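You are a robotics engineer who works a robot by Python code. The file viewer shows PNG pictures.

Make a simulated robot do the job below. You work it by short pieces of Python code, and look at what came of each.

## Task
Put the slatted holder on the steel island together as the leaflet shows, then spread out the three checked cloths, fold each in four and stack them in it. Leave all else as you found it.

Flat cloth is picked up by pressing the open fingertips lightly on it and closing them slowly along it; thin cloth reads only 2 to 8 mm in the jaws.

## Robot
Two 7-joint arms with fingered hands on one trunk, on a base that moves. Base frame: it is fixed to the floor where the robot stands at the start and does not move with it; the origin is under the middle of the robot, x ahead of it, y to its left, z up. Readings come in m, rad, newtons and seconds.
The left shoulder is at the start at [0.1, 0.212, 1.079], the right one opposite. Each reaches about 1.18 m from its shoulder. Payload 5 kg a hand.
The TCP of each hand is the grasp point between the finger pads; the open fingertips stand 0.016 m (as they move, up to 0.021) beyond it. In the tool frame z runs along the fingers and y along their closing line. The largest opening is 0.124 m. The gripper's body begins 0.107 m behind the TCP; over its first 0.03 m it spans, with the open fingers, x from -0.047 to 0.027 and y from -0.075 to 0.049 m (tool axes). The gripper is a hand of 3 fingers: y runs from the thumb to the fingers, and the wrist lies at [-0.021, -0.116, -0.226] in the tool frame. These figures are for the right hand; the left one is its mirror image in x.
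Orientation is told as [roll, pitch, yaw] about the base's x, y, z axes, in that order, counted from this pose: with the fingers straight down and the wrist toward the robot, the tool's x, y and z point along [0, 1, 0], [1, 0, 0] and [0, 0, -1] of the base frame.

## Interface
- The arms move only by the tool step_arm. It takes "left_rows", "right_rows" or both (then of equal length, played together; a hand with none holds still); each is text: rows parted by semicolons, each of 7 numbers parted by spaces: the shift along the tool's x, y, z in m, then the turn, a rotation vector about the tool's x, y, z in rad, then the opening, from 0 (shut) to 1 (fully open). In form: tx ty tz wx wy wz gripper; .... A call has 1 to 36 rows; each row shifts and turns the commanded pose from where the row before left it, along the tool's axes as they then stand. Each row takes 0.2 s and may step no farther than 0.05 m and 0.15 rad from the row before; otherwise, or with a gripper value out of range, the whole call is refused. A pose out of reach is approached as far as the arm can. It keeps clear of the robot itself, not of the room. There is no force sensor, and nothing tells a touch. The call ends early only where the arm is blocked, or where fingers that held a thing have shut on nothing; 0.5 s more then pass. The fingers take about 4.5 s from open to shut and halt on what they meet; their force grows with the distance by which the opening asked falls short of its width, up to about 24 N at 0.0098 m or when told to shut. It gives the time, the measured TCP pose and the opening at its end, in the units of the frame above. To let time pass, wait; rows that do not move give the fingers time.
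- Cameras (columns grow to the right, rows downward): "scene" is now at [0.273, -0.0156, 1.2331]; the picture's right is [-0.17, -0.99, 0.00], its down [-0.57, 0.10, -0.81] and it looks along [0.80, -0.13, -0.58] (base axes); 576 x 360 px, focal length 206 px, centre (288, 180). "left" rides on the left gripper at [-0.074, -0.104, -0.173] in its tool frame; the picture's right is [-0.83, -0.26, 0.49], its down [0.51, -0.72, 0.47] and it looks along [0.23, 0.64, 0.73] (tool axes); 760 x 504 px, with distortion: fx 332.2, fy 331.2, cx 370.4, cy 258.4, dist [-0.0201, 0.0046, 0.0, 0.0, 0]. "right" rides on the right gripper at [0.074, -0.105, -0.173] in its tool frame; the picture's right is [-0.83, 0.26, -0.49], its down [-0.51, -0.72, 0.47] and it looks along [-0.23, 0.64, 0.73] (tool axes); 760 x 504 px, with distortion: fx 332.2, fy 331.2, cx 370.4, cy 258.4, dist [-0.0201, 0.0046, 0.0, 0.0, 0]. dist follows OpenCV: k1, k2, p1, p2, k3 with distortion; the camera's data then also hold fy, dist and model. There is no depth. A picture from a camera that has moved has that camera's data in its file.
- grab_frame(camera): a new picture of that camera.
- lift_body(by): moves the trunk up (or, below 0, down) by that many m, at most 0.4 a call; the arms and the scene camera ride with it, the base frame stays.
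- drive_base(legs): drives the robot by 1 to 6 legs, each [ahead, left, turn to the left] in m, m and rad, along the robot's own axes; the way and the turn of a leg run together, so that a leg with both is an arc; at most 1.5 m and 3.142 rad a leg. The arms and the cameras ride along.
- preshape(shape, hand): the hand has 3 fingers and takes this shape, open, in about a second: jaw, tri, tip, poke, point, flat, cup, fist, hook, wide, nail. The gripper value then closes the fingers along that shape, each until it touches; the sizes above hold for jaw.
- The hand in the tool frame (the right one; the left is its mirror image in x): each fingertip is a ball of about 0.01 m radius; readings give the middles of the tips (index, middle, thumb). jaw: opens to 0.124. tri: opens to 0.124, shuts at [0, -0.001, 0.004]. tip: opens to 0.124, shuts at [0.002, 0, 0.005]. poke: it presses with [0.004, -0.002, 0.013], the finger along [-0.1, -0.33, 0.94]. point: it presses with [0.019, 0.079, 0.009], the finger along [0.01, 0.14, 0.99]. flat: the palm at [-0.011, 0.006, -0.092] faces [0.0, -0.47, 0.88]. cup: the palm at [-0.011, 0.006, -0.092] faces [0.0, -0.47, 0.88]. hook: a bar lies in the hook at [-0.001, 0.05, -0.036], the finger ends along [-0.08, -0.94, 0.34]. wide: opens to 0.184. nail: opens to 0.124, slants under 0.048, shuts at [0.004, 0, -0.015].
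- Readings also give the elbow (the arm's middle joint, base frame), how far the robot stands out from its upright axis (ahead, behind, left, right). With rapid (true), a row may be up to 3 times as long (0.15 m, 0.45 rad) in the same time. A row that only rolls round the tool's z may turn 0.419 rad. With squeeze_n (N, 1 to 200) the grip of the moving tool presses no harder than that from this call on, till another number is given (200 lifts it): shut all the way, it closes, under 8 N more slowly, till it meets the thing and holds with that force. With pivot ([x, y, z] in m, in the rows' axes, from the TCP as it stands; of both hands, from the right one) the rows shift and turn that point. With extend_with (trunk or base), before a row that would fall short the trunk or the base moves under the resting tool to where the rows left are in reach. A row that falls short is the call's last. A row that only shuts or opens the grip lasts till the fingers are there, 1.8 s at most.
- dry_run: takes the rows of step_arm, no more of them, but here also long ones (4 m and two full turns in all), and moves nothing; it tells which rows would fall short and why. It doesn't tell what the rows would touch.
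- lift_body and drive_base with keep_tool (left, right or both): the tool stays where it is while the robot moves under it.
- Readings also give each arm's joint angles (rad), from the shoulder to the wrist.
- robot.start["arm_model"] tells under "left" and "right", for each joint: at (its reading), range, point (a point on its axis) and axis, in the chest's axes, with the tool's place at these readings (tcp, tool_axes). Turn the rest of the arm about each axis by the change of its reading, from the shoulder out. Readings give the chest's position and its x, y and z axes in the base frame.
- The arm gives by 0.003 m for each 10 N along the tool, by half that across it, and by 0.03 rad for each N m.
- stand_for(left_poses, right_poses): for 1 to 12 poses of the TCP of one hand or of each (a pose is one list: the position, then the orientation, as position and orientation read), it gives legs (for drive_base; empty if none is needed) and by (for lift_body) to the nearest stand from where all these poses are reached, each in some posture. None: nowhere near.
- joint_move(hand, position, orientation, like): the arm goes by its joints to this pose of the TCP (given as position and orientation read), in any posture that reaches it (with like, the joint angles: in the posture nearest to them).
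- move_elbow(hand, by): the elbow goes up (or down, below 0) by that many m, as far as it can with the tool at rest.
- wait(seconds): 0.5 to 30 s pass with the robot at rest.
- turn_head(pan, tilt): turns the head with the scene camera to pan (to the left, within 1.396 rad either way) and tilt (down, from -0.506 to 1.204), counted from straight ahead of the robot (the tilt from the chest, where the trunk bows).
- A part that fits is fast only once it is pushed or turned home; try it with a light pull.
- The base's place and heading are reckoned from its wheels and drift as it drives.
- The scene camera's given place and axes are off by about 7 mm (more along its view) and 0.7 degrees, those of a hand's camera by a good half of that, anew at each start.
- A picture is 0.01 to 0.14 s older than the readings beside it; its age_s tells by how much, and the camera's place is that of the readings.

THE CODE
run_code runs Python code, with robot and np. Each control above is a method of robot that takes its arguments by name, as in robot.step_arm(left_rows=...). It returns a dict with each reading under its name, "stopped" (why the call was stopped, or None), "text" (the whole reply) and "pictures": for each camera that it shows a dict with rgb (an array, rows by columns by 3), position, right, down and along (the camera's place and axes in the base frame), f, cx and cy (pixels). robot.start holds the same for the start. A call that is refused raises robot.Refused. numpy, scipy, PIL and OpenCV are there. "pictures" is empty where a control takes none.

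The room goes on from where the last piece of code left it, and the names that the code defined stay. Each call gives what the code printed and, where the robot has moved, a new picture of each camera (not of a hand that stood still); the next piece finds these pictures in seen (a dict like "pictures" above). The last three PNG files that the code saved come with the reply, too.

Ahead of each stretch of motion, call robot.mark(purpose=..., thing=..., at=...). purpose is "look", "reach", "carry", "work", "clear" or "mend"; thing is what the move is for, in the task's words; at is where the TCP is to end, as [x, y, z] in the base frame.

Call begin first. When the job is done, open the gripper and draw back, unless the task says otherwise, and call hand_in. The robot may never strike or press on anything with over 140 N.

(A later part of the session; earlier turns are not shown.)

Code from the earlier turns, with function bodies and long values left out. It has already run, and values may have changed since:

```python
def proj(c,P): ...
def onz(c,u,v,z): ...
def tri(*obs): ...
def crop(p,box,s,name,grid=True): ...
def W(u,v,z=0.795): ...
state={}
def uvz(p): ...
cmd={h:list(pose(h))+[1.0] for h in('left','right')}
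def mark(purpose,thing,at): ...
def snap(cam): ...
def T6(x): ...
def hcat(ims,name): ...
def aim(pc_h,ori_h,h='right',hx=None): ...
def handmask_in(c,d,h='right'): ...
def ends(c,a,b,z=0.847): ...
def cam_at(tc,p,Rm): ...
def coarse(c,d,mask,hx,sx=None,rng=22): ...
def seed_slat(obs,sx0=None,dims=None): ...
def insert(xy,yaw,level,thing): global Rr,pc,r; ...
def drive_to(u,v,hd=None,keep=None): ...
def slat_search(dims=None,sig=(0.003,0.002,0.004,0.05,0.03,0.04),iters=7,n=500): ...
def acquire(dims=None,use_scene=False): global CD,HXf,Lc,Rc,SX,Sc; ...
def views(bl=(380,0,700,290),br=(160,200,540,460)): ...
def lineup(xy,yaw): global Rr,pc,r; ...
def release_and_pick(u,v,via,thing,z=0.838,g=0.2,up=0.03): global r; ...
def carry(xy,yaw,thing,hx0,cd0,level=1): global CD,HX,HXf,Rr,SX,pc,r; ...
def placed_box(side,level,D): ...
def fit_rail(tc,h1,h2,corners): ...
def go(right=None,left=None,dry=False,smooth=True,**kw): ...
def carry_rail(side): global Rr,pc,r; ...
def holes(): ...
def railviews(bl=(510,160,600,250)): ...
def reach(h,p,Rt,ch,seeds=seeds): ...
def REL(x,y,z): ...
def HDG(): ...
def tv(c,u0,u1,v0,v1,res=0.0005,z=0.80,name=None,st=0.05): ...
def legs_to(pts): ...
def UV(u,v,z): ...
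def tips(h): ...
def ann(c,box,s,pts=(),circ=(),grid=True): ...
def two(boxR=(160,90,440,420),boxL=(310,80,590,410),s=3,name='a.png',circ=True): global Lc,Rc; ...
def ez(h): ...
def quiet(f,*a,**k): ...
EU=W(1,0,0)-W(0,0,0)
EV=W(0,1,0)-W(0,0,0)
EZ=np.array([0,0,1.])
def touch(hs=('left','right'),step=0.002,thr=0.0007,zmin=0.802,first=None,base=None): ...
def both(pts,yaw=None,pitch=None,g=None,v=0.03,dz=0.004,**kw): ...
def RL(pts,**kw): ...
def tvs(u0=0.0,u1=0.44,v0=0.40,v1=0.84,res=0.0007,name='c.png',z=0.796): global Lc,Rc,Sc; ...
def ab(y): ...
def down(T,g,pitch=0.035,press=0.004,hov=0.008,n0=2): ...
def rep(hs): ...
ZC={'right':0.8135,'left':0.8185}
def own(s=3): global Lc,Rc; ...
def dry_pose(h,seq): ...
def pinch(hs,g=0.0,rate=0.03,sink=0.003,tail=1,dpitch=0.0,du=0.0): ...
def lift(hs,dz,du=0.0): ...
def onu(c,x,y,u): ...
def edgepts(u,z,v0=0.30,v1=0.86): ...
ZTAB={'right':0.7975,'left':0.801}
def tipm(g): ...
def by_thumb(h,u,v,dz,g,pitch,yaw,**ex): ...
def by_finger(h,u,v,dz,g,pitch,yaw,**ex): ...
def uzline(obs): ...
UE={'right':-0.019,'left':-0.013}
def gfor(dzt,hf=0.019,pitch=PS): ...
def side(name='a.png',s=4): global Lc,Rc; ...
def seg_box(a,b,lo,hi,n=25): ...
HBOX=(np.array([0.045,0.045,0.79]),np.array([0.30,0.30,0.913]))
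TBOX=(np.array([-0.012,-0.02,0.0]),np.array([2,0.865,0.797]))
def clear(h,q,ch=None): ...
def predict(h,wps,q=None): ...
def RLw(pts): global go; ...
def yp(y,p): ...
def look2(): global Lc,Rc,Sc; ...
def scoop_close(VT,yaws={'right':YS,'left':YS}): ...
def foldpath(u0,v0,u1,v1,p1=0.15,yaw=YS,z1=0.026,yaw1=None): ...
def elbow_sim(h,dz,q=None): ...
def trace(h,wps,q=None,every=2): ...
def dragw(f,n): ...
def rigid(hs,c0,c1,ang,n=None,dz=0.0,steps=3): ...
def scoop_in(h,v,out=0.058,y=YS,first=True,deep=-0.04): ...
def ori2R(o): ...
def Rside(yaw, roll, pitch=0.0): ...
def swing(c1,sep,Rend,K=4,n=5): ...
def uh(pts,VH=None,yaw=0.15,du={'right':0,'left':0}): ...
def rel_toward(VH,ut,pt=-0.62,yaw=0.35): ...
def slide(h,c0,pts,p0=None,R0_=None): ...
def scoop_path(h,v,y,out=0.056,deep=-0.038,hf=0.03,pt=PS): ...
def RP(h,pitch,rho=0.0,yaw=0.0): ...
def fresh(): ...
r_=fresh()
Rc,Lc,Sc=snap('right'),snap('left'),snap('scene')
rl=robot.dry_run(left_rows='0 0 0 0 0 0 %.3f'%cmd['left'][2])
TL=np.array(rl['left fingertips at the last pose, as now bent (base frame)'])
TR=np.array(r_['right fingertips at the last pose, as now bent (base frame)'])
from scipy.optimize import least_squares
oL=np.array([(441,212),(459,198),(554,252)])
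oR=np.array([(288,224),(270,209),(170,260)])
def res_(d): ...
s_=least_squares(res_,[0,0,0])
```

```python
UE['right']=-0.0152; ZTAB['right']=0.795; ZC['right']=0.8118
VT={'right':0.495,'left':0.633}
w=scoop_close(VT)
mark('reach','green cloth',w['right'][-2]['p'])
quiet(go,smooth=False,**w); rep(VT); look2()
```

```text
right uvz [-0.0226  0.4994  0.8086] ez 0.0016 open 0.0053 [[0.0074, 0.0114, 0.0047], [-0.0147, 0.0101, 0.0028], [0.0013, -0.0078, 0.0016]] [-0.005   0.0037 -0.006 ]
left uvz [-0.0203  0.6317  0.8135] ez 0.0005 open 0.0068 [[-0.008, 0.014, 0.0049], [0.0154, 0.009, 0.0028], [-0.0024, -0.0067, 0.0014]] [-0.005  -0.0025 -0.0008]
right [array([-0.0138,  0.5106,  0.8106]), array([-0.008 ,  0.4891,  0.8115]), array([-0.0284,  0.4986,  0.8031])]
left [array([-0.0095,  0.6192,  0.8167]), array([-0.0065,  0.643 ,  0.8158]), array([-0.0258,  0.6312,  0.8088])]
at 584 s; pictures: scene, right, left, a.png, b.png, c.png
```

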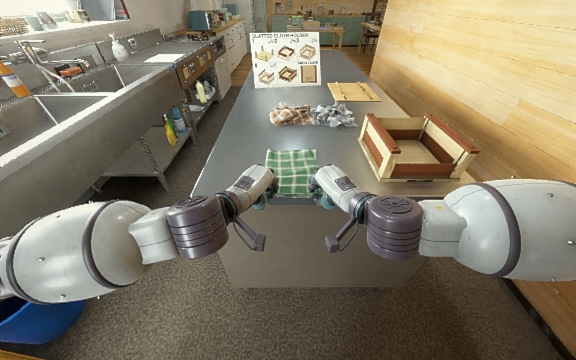

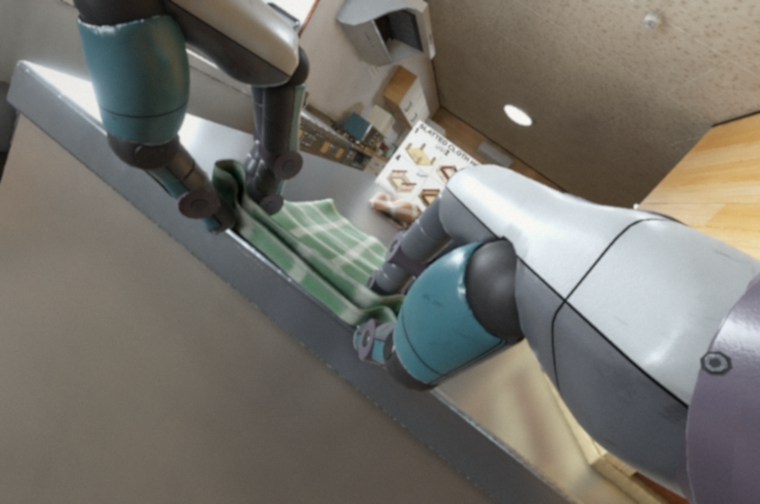

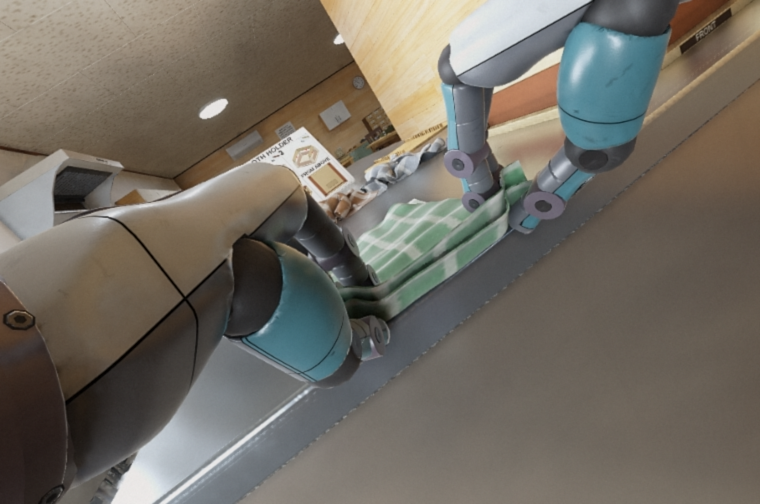

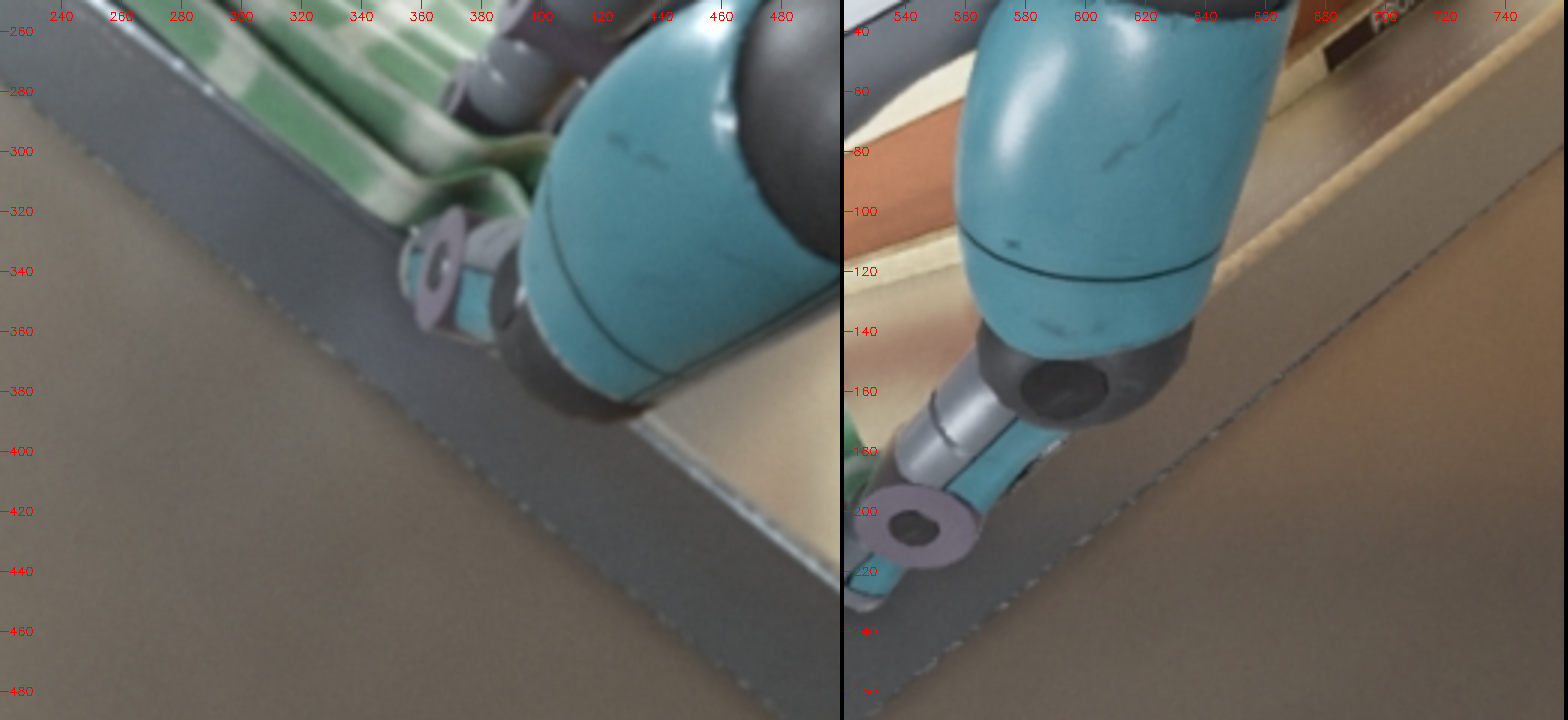

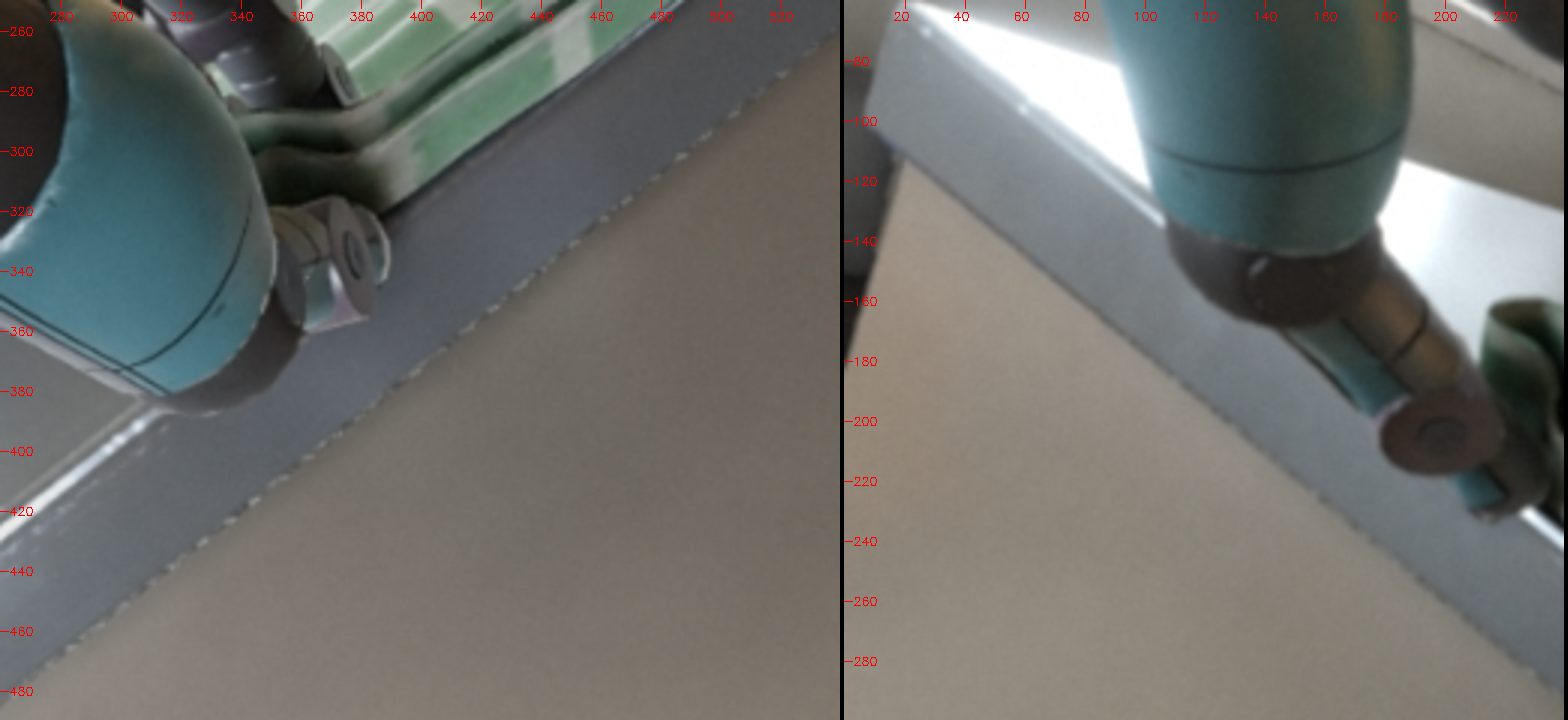

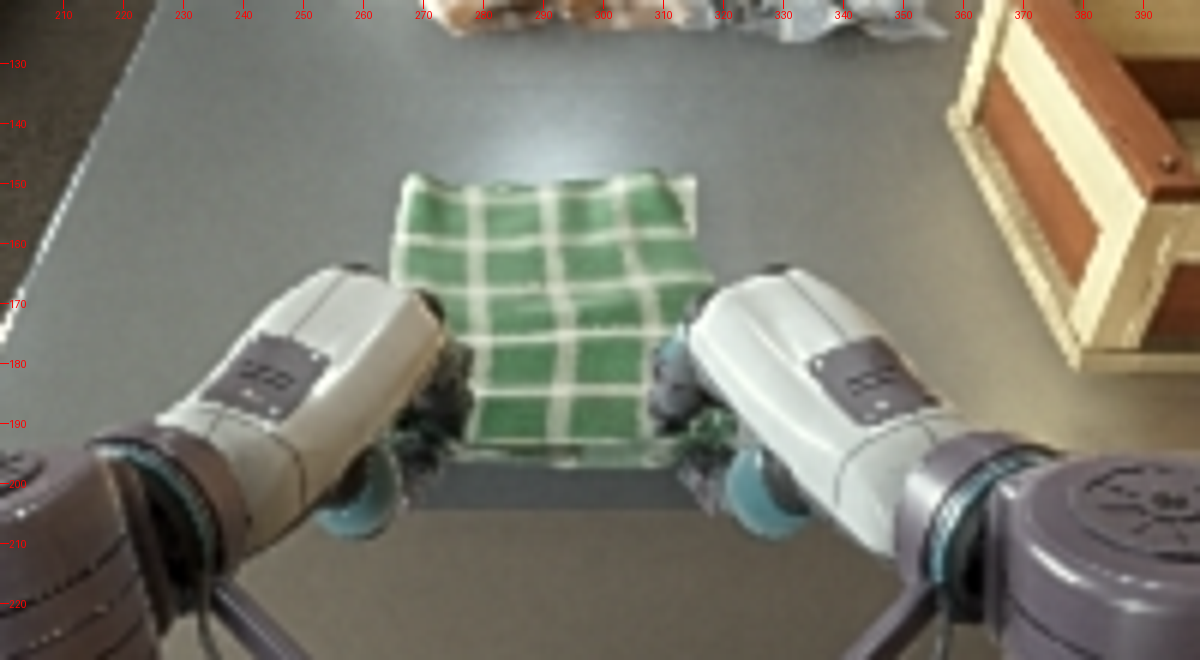

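```python
hcat([ann(Rc,(190,140,420,340),4),ann(Lc,(330,140,560,340),4)],'a.png')
hcat([tv(Sc,-0.06,0.32,0.42,0.72,0.0006,z=0.803)],'b.png')
for x,y in ((268,149),(280,151),(291,151),(305,149),(315,149.5)): print(uvz(onz(Sc,x,y,0.803)))
def RW(h,pitch,yaw,rho): return RP(h,pitch,rho,yaw)
VH={'right':0.4975,'left':0.633}
def fp(pts,VH=None):
    VH=VH or globals()['VH']
    return {h:[dict(p=W(u+(UE[h]-UE['left']),VH[h],ZTAB[h]+H),R=RP(h,pt,rho,yaw),n=n) for u,H,pt,yaw,rho,n in pts] for h in VH}
w=fp([(-0.008,0.035,-0.5,0.3,0.03,4),(0.03,0.075,-0.3,0.22,0.1,4),(0.078,0.118,0.0,0.12,0.18,5),(0.125,0.075,0.3,0.05,0.22,5),(0.17,0.028,0.5,0.0,0.22,5)])
go(dry=True,**w); predict('right',w['right']); predict('left',w['left'])
```

```text
[0.2291 0.6498 0.803 ]
[0.2156 0.6046 0.803 ]
[0.2156 0.5641 0.803 ]
[0.229  0.5117 0.803 ]
[0.2256 0.4747 0.803 ]
23 every row is in reach
right pred clear holder/table [0.101 0.151] end elbow [-0.1693  0.1446  1.1083] q [ 2.2924  0.5475 -1.7353  1.3371  1.686  -1.2359  0.8933] e 0.0000
left pred clear holder/table [0.358 0.139] end elbow [-0.164   0.9779  0.9835] q [ 1.958   0.4785 -1.1524  1.3237  1.2933 -1.5652  0.8878] e 0.0000
at 584 s; pictures: scene, a.png, b.png
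```

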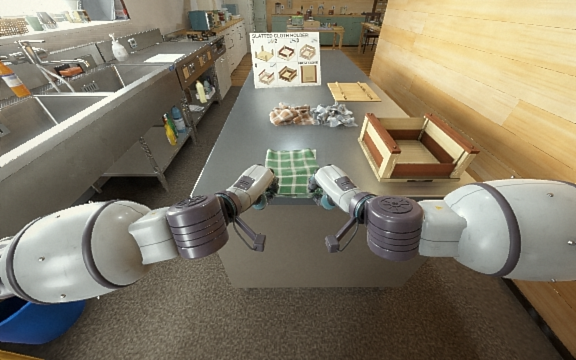

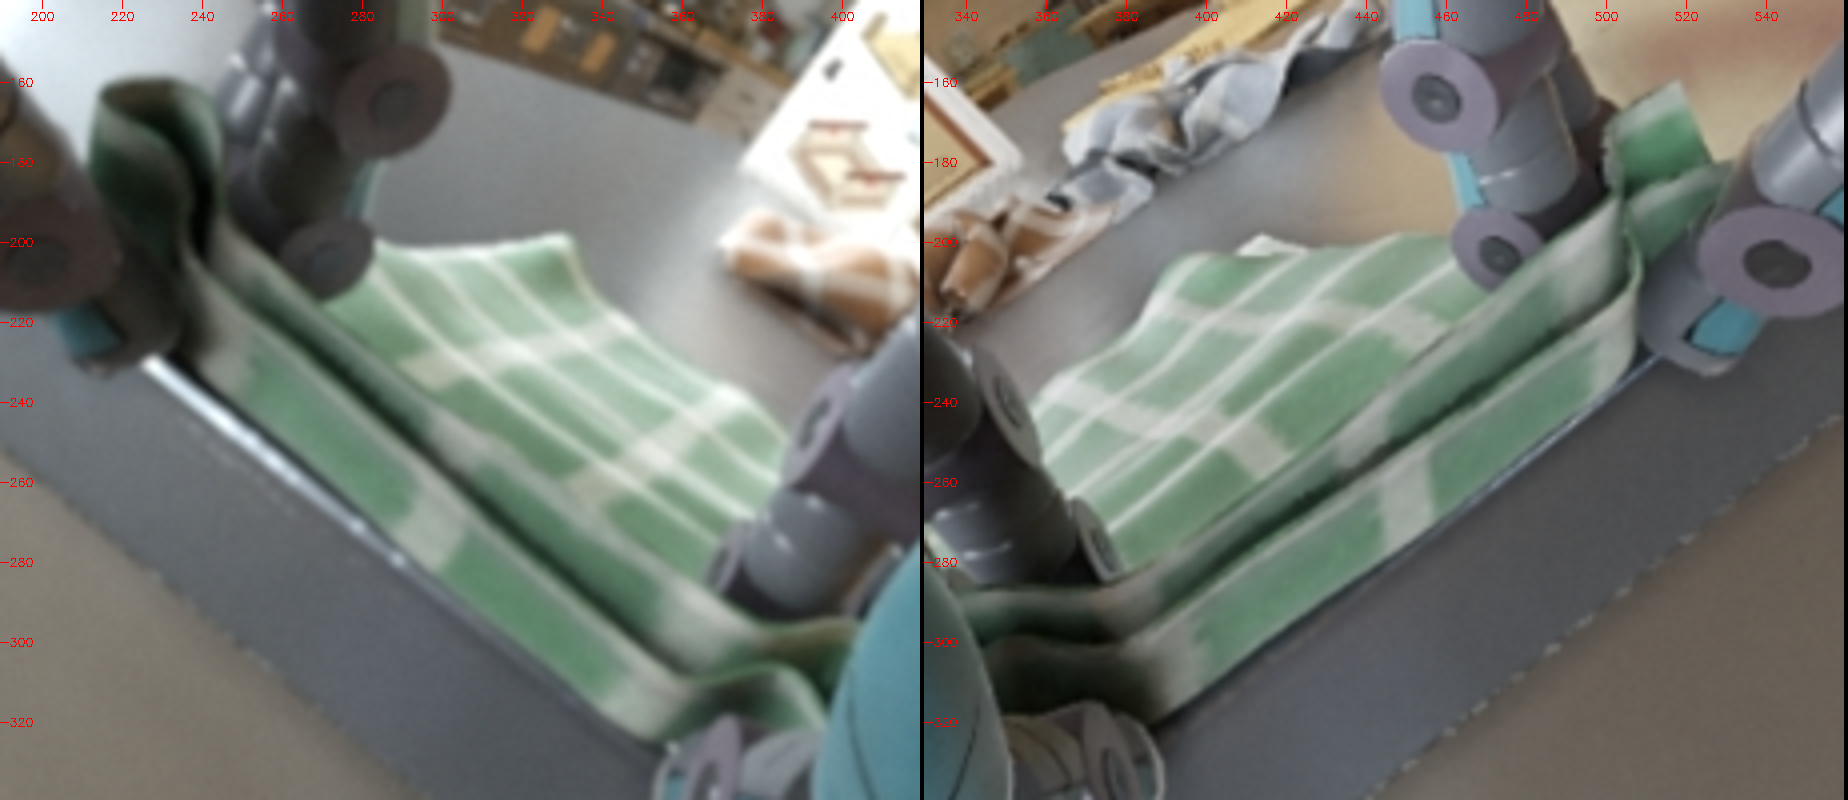

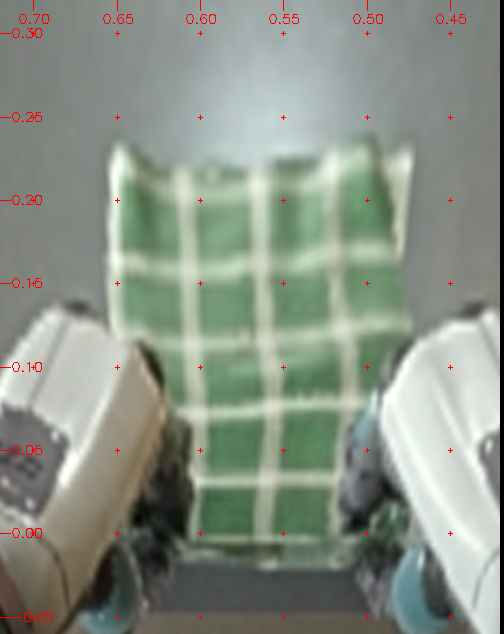

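```python
w=fp([(-0.008,0.03,-0.5,0.3,0.03,3),(0.035,0.072,-0.3,0.22,0.1,4),(0.082,0.116,0.0,0.12,0.18,5),(0.136,0.06,0.35,0.04,0.2,6)])
mark('work','green cloth',w['right'][-1]['p'])
quiet(go,**w); rep(VT)
Rc,Lc,Sc=snap('right'),snap('left'),snap('scene')
hcat([ann(Rc,(130,150,500,504),2),ann(Lc,(250,150,620,504),2)],'a.png')
crop(Sc,(230,100,350,210),8,'b.png')
```

```text
right uvz [0.1326 0.5007 0.856 ] ez 0.0010 open 0.0002 [[0.0073, 0.0088, 0.0063], [-0.0159, 0.0053, 0.0022], [0.0006, -0.0072, 0.0022]] [ 0.0017  0.0046 -0.0035]
left uvz [0.1357 0.6348 0.8597] ez -0.0013 open 0.0047 [[-0.0094, 0.0122, 0.0043], [0.0155, 0.0067, 0.0022], [-0.0026, -0.0056, 0.0007]] [-0.0001  0.0039 -0.0057]
at 588 s; pictures: scene, right, left, a.png, b.png
```

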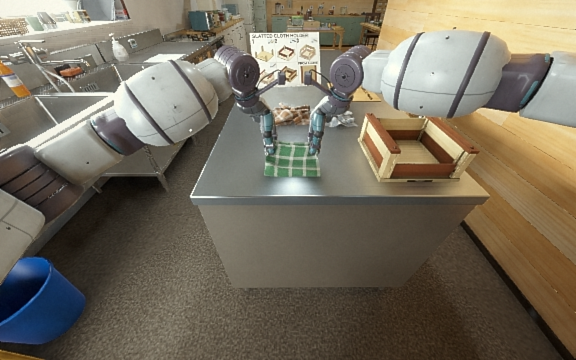

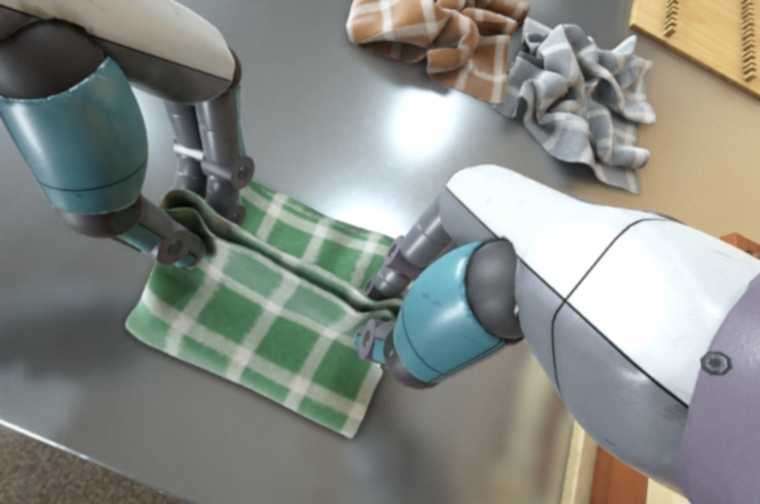

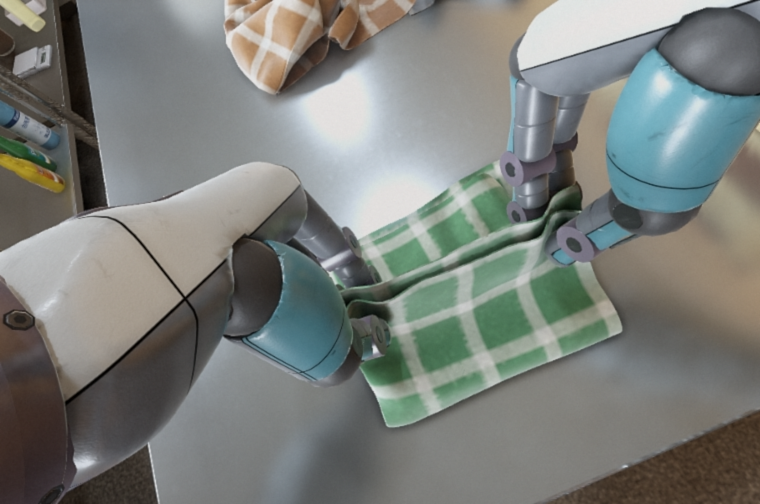

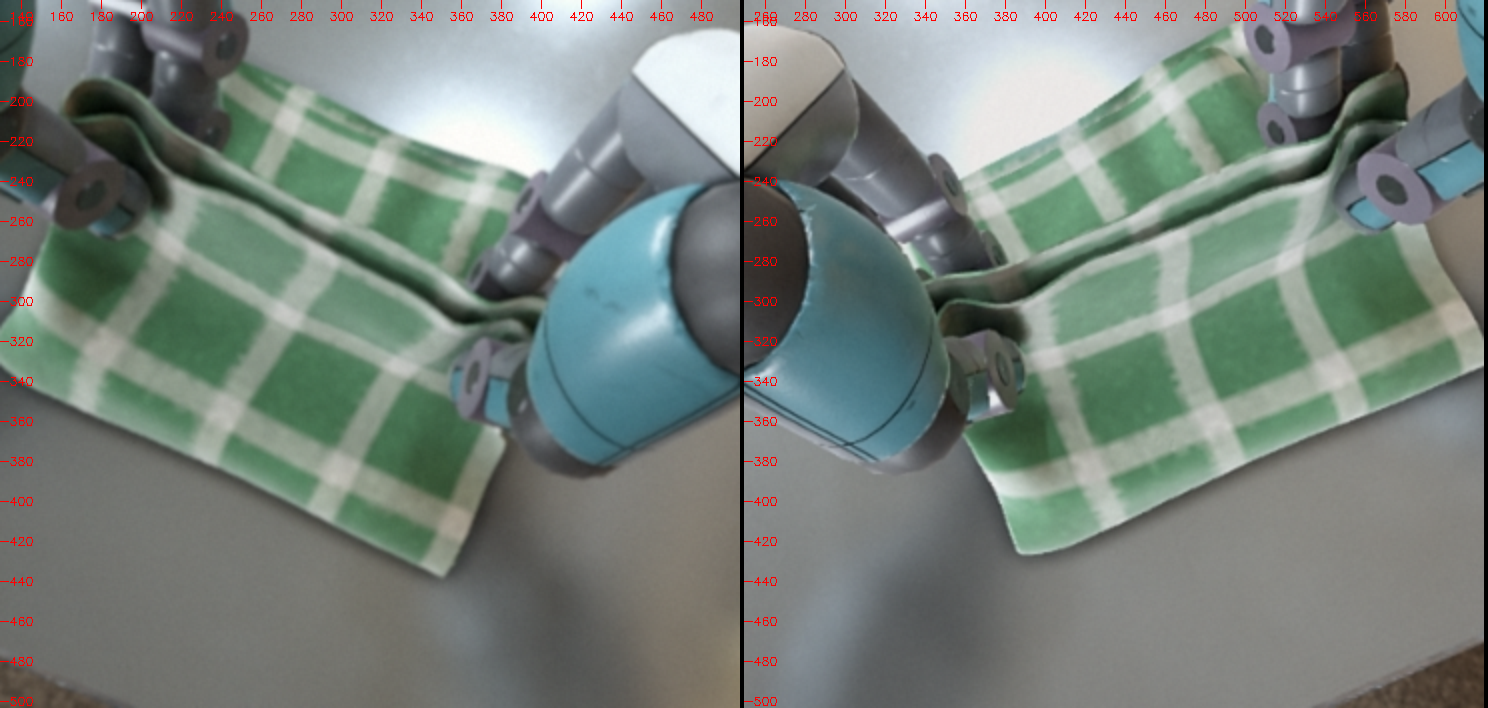

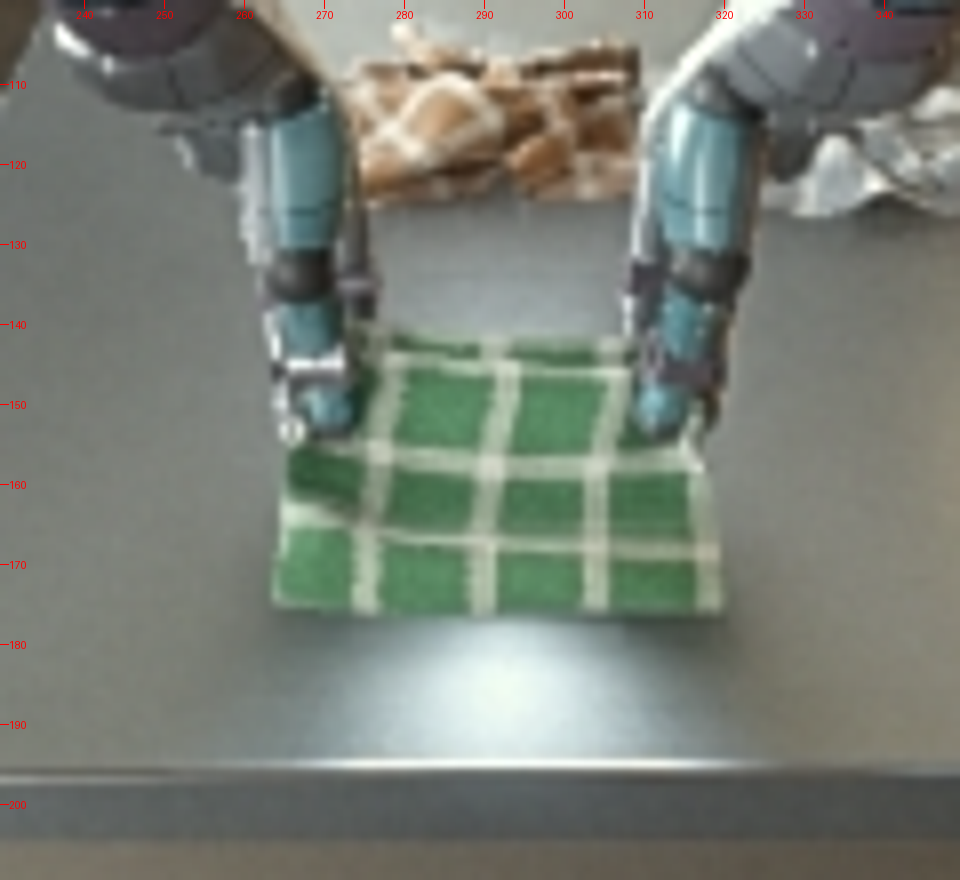

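```python
def T_(*o):
    P,e=tri(*o); return uvz(P).round(4),e
print('fold R',T_((Rc,352,437),(Lc,621,331)),'fold L',T_((Rc,126,322),(Lc,388,426)))
print('str3 mid',T_((Rc,244,352),(Lc,483,353)),'str2 mid',T_((Rc,274,304),(Lc,464,294)),'hem mid',T_((Rc,294,276),(Lc,463,263)))
print('far stripe mid',T_((Rc,320,231),(Lc,415,224)),'far stripe R', uvz(onz(Lc,460,196,0.806)))
for x,y in((324,218),(285,193),(365,231)): print('R far',uvz(onz(Rc,x,y,0.80)))
for x,y in((408,215),(455,184),(493,162)): print('L far',uvz(onz(Lc,x,y,0.806)))
hcat([tv(c,0.02,0.28,0.44,0.70,0.0004,z=z) for c,z in((Lc,0.807),(Rc,0.801))],'a.png')
```

```text
fold R (array([0.0618, 0.4719, 0.7853]), [0.0017, 0.0017]) fold L (array([0.0689, 0.6621, 0.7873]), [0.0005, 0.0005])
str3 mid (array([0.0876, 0.5722, 0.8093]), [0.0029, 0.0029]) str2 mid (array([0.1261, 0.5669, 0.8345]), [0.0049, 0.0049]) hem mid (array([0.1432, 0.5611, 0.8555]), [0.0031, 0.0031])
far stripe mid (array([0.2079, 0.5691, 0.7846]), [0.0059, 0.0059]) far stripe R [0.2104 0.5274 0.806 ]
R far [0.2083 0.5686 0.8   ]
R far [0.2133 0.608  0.8   ]
R far [0.2143 0.532  0.8   ]
L far [0.2159 0.5734 0.806 ]
L far [0.2225 0.5257 0.806 ]
L far [0.2252 0.4887 0.806 ]
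at 588 s; pictures: a.png
```

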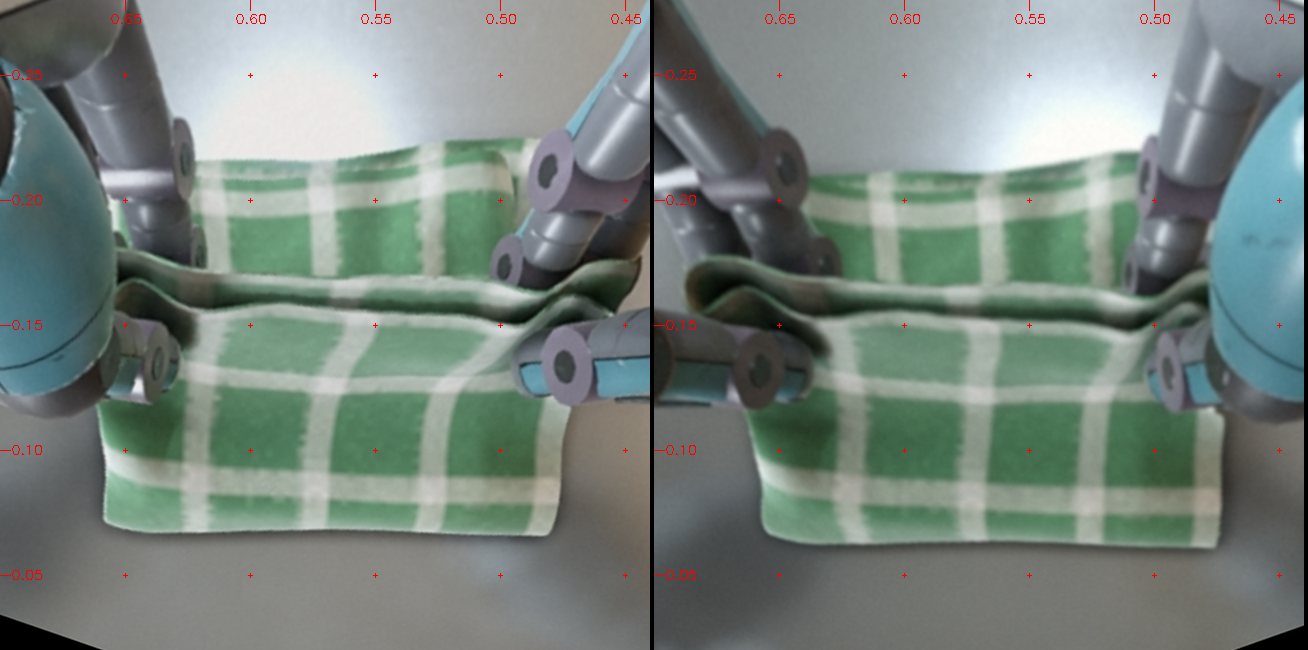

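```python
VH={'right':0.499,'left':0.636}
w=fp([(0.17,0.046,0.45,0.02,0.2,3),(0.191,0.034,0.52,0.0,0.2,3)])
go(dry=True,**w)
mark('work','green cloth',w['right'][-1]['p'])
quiet(go,**w); rep(VT)
Rc,Lc,Sc=snap('right'),snap('left'),snap('scene')
hcat([tv(c,0.02,0.28,0.44,0.70,0.0004,z=z) for c,z in((Lc,0.81),(Rc,0.804))],'a.png')
crop(Sc,(230,100,350,210),8,'b.png')
```

```text
6 every row is in reach
right uvz [0.189  0.5022 0.8281] ez -0.0009 open 0.0002 [[0.0077, 0.0099, 0.0061], [-0.0163, 0.0058, 0.0021], [0.0011, -0.0067, 0.0025]] [ 0.0012  0.0025 -0.0059]
left uvz [0.1911 0.6375 0.8325] ez -0.0025 open 0.0039 [[-0.0098, 0.0126, 0.0053], [0.0146, 0.0073, 0.002], [-0.0026, -0.0056, 0.0007]] [-0.0007 -0.001  -0.0034]
at 590 s; pictures: scene, right, left, a.png, b.png
```

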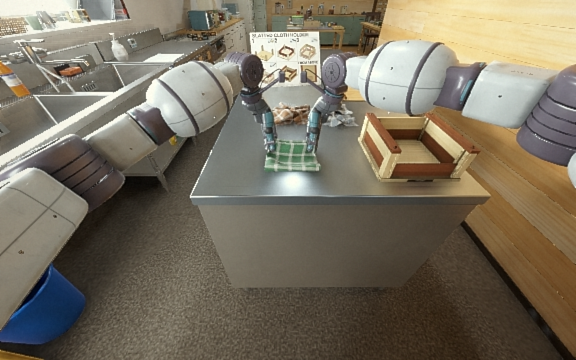

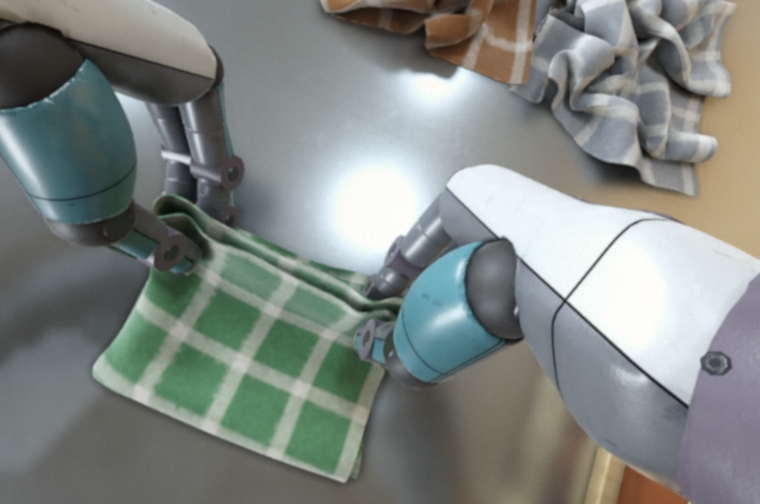

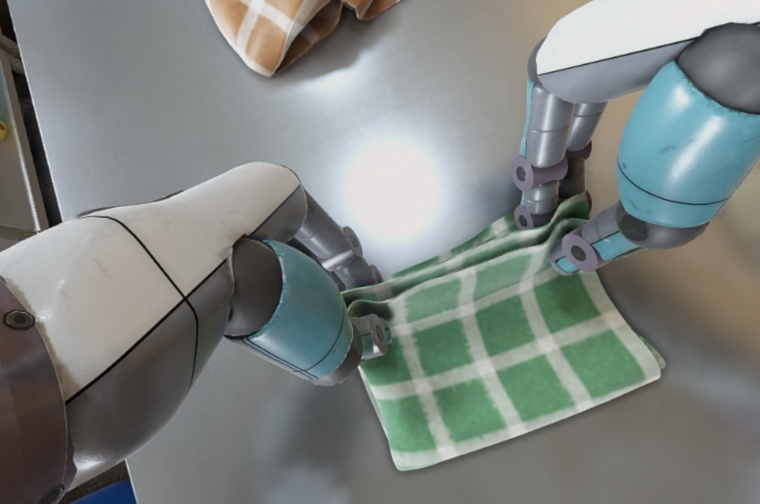

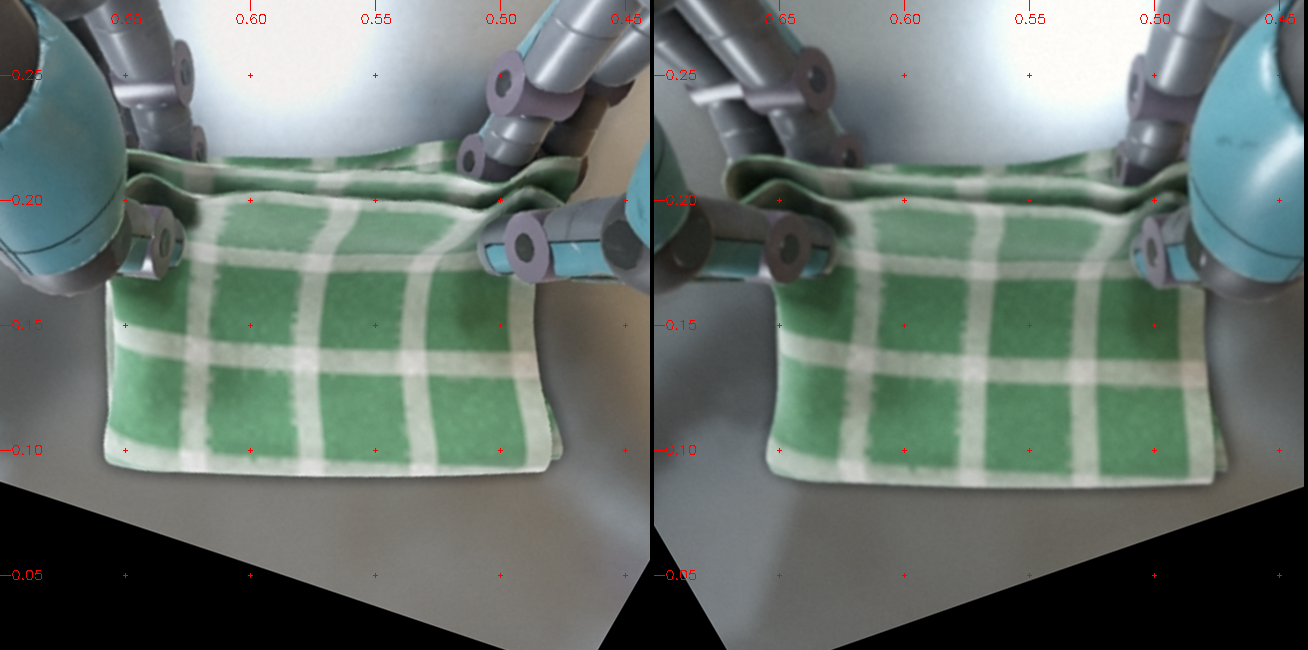

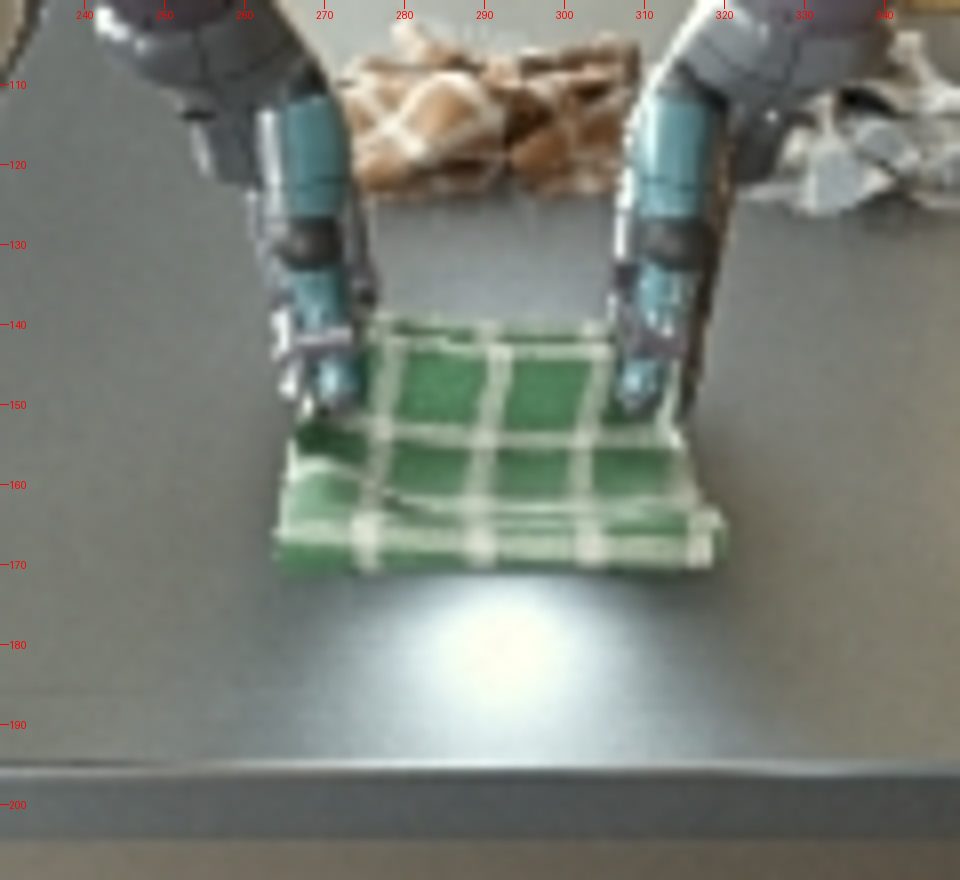

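```python
def byf(h,u,v,dz,g,Rm,**ex):
    f,t=tipm(g); return dict(p=W(u,v,ZTAB[h]+dz)-Rm@f,R=Rm,g=g,**ex)
def rel_away(VH,uf,hf=0.028):
    w={}
    for h,v in VH.items():
        s=1 if h=='right' else -1
        w[h]=[dict(p=cmd[h][0]+0.004*EZ+0.002*EU,g=0.14,n=1),dict(n=2),byf(h,uf+0.014,v-s*0.003,hf,0.25,RP(h,0.5,0.2),n=3),byf(h,uf+0.05,v-s*0.008,hf+0.002,0.33,RP(h,0.4,0.2),n=4),byf(h,uf+0.07,v-s*0.016,0.075,0.45,RP(h,0.22,0.2),n=4)]
    return w
print([uvz(t) for t in tips('right')],[uvz(t) for t in tips('left')])
w=rel_away(VH,0.202)
rr=go(dry=True,smooth=False,**w); predict('right',w['right'])
if 'every row' in rr['text']:
    mark('clear','green cloth',w['right'][-1]['p'])
    quiet(go,smooth=False,**w); rep(VT)
    Rc,Lc,Sc=snap('right'),snap('left'),snap('scene')
    hcat([tv(c,0.02,0.28,0.44,0.70,0.0004,z=z) for c,z in((Lc,0.81),(Rc,0.804))],'a.png')
    crop(Sc,(230,100,350,210),8,'b.png')
```

```text
[array([0.1953, 0.511 , 0.8194]), array([0.1914, 0.4867, 0.8205]), array([0.182 , 0.5037, 0.8295])] [array([0.2004, 0.6269, 0.8234]), array([0.1949, 0.6514, 0.8247]), array([0.1861, 0.6348, 0.8351])]
14 every row is in reach
right pred clear holder/table [0.11  0.177] end elbow [-0.1742  0.1387  1.137 ] q [ 2.3642  0.562  -1.7375  1.3368  1.5241 -1.097   0.8958] e 0.0000
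right uvz [0.237  0.4833 0.8827] ez -0.0003 open 0.0539 [[0.009, 0.037, 0.0044], [-0.0158, 0.037, 0.0055], [-0.0005, -0.0385, 0.0027]] [ 0.002  -0.001   0.0004]
left uvz [0.2367 0.6572 0.8868] ez -0.0022 open 0.0534 [[-0.0091, 0.0377, 0.0048], [0.0163, 0.037, 0.005], [0.0007, -0.0379, 0.0038]] [ 0.0041  0.0051 -0.0048]
at 593 s; pictures: scene, right, left, a.png, b.png
```

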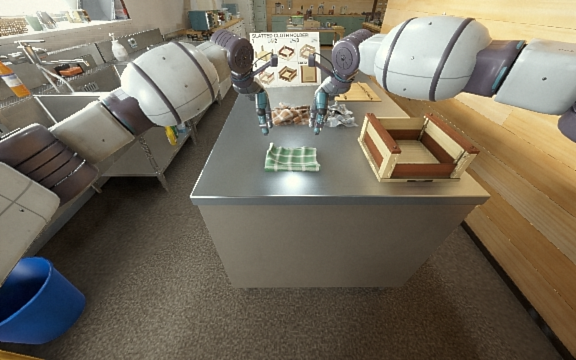

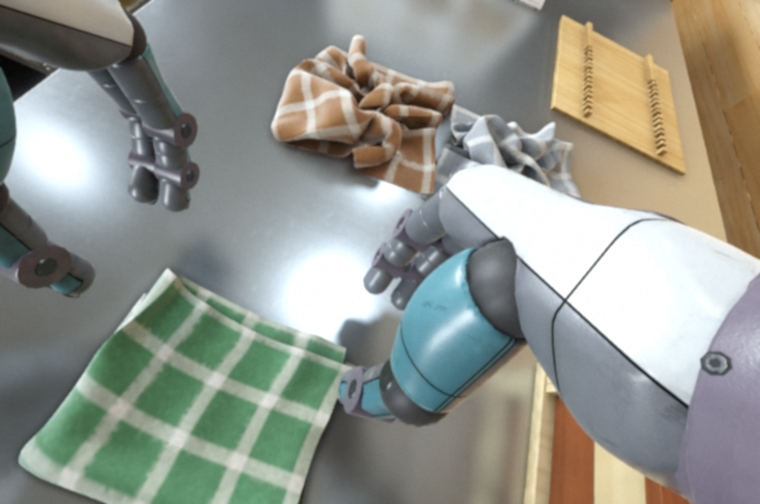

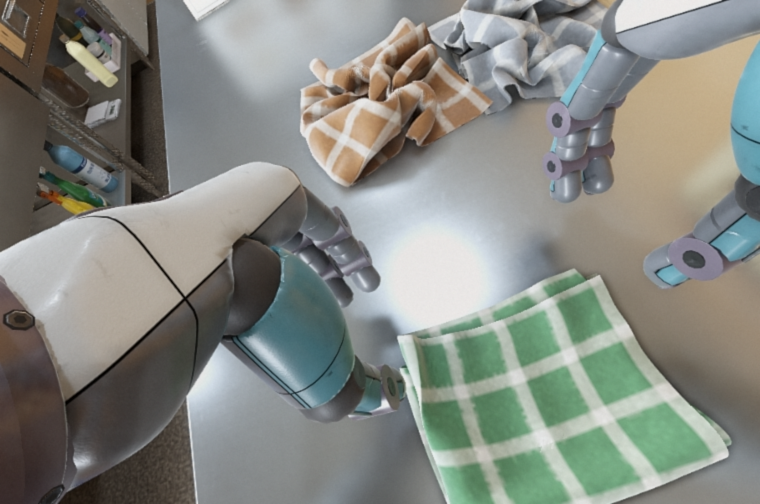

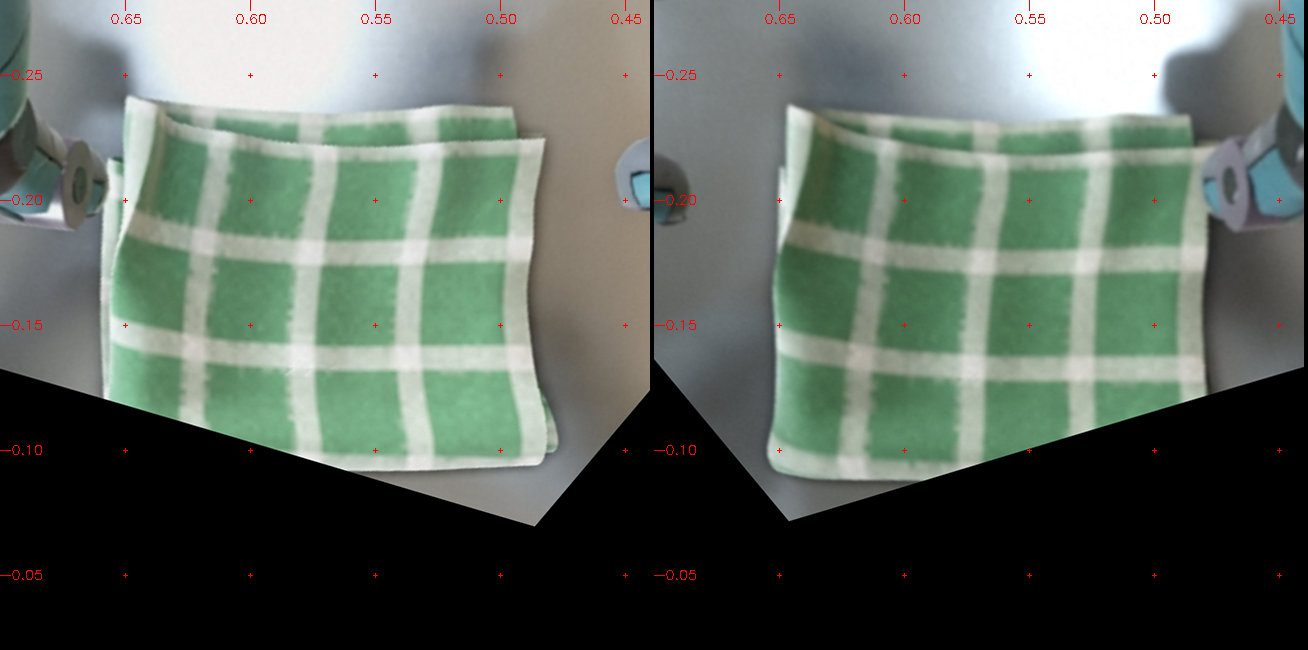

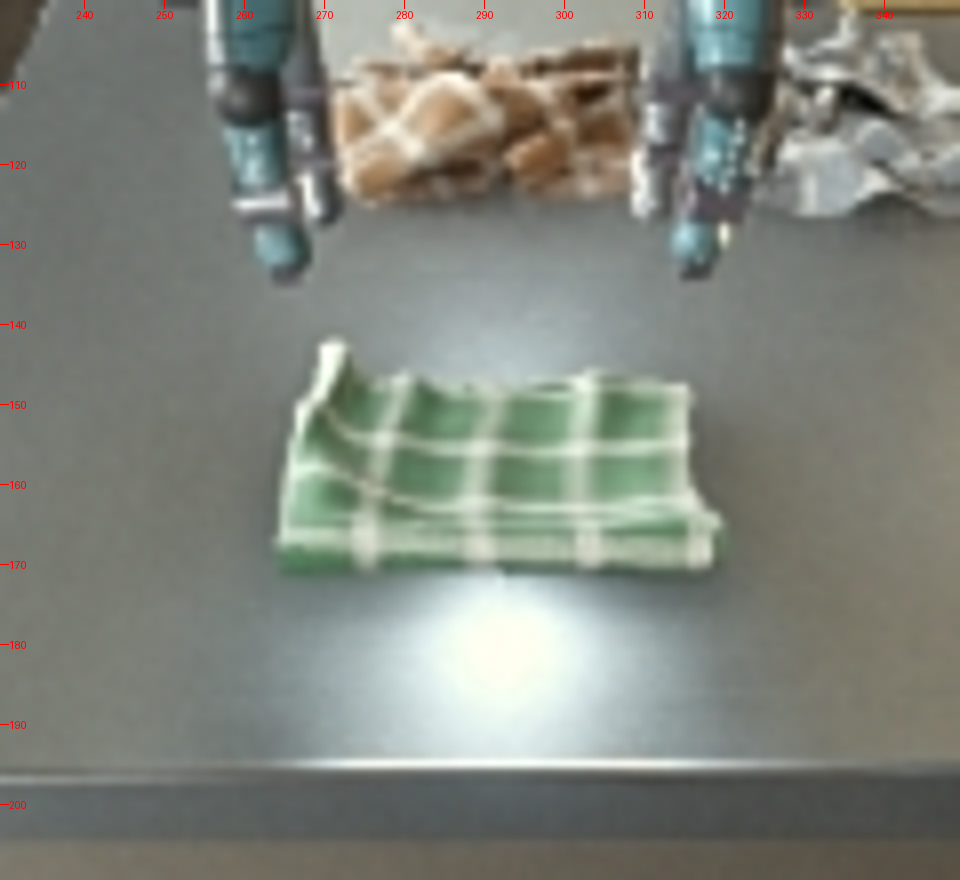

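```python
Rb0,Lb0=Rc,Lc
hcat([ann(Lc,(285,0,545,200),4),ann(Rc,(255,20,475,220),4)],'a.png')
hcat([tv(c,0.36,0.70,0.38,0.72,0.0005,z=z) for c,z in((Lc,0.803),(Rc,0.797))],'b.png')
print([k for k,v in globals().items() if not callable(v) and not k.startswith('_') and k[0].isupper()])
print(HBOX,TBOX)
```

```text
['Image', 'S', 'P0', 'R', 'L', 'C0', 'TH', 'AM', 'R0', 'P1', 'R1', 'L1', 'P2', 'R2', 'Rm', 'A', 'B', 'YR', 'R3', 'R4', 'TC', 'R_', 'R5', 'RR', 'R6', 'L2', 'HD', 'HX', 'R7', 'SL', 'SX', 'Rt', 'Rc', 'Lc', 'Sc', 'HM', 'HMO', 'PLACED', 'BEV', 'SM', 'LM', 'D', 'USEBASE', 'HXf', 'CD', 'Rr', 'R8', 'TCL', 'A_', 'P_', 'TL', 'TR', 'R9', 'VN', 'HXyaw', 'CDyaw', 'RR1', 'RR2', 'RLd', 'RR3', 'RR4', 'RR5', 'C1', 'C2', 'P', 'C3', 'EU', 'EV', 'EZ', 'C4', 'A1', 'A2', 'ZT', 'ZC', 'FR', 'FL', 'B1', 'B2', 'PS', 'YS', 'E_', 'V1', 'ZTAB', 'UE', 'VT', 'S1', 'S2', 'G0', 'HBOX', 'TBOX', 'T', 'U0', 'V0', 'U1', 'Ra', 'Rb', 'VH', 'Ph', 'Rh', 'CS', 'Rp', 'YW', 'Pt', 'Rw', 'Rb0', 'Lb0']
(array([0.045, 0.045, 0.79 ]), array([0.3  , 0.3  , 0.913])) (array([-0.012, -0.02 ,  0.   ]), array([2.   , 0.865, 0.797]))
at 593 s; pictures: a.png, b.png
```

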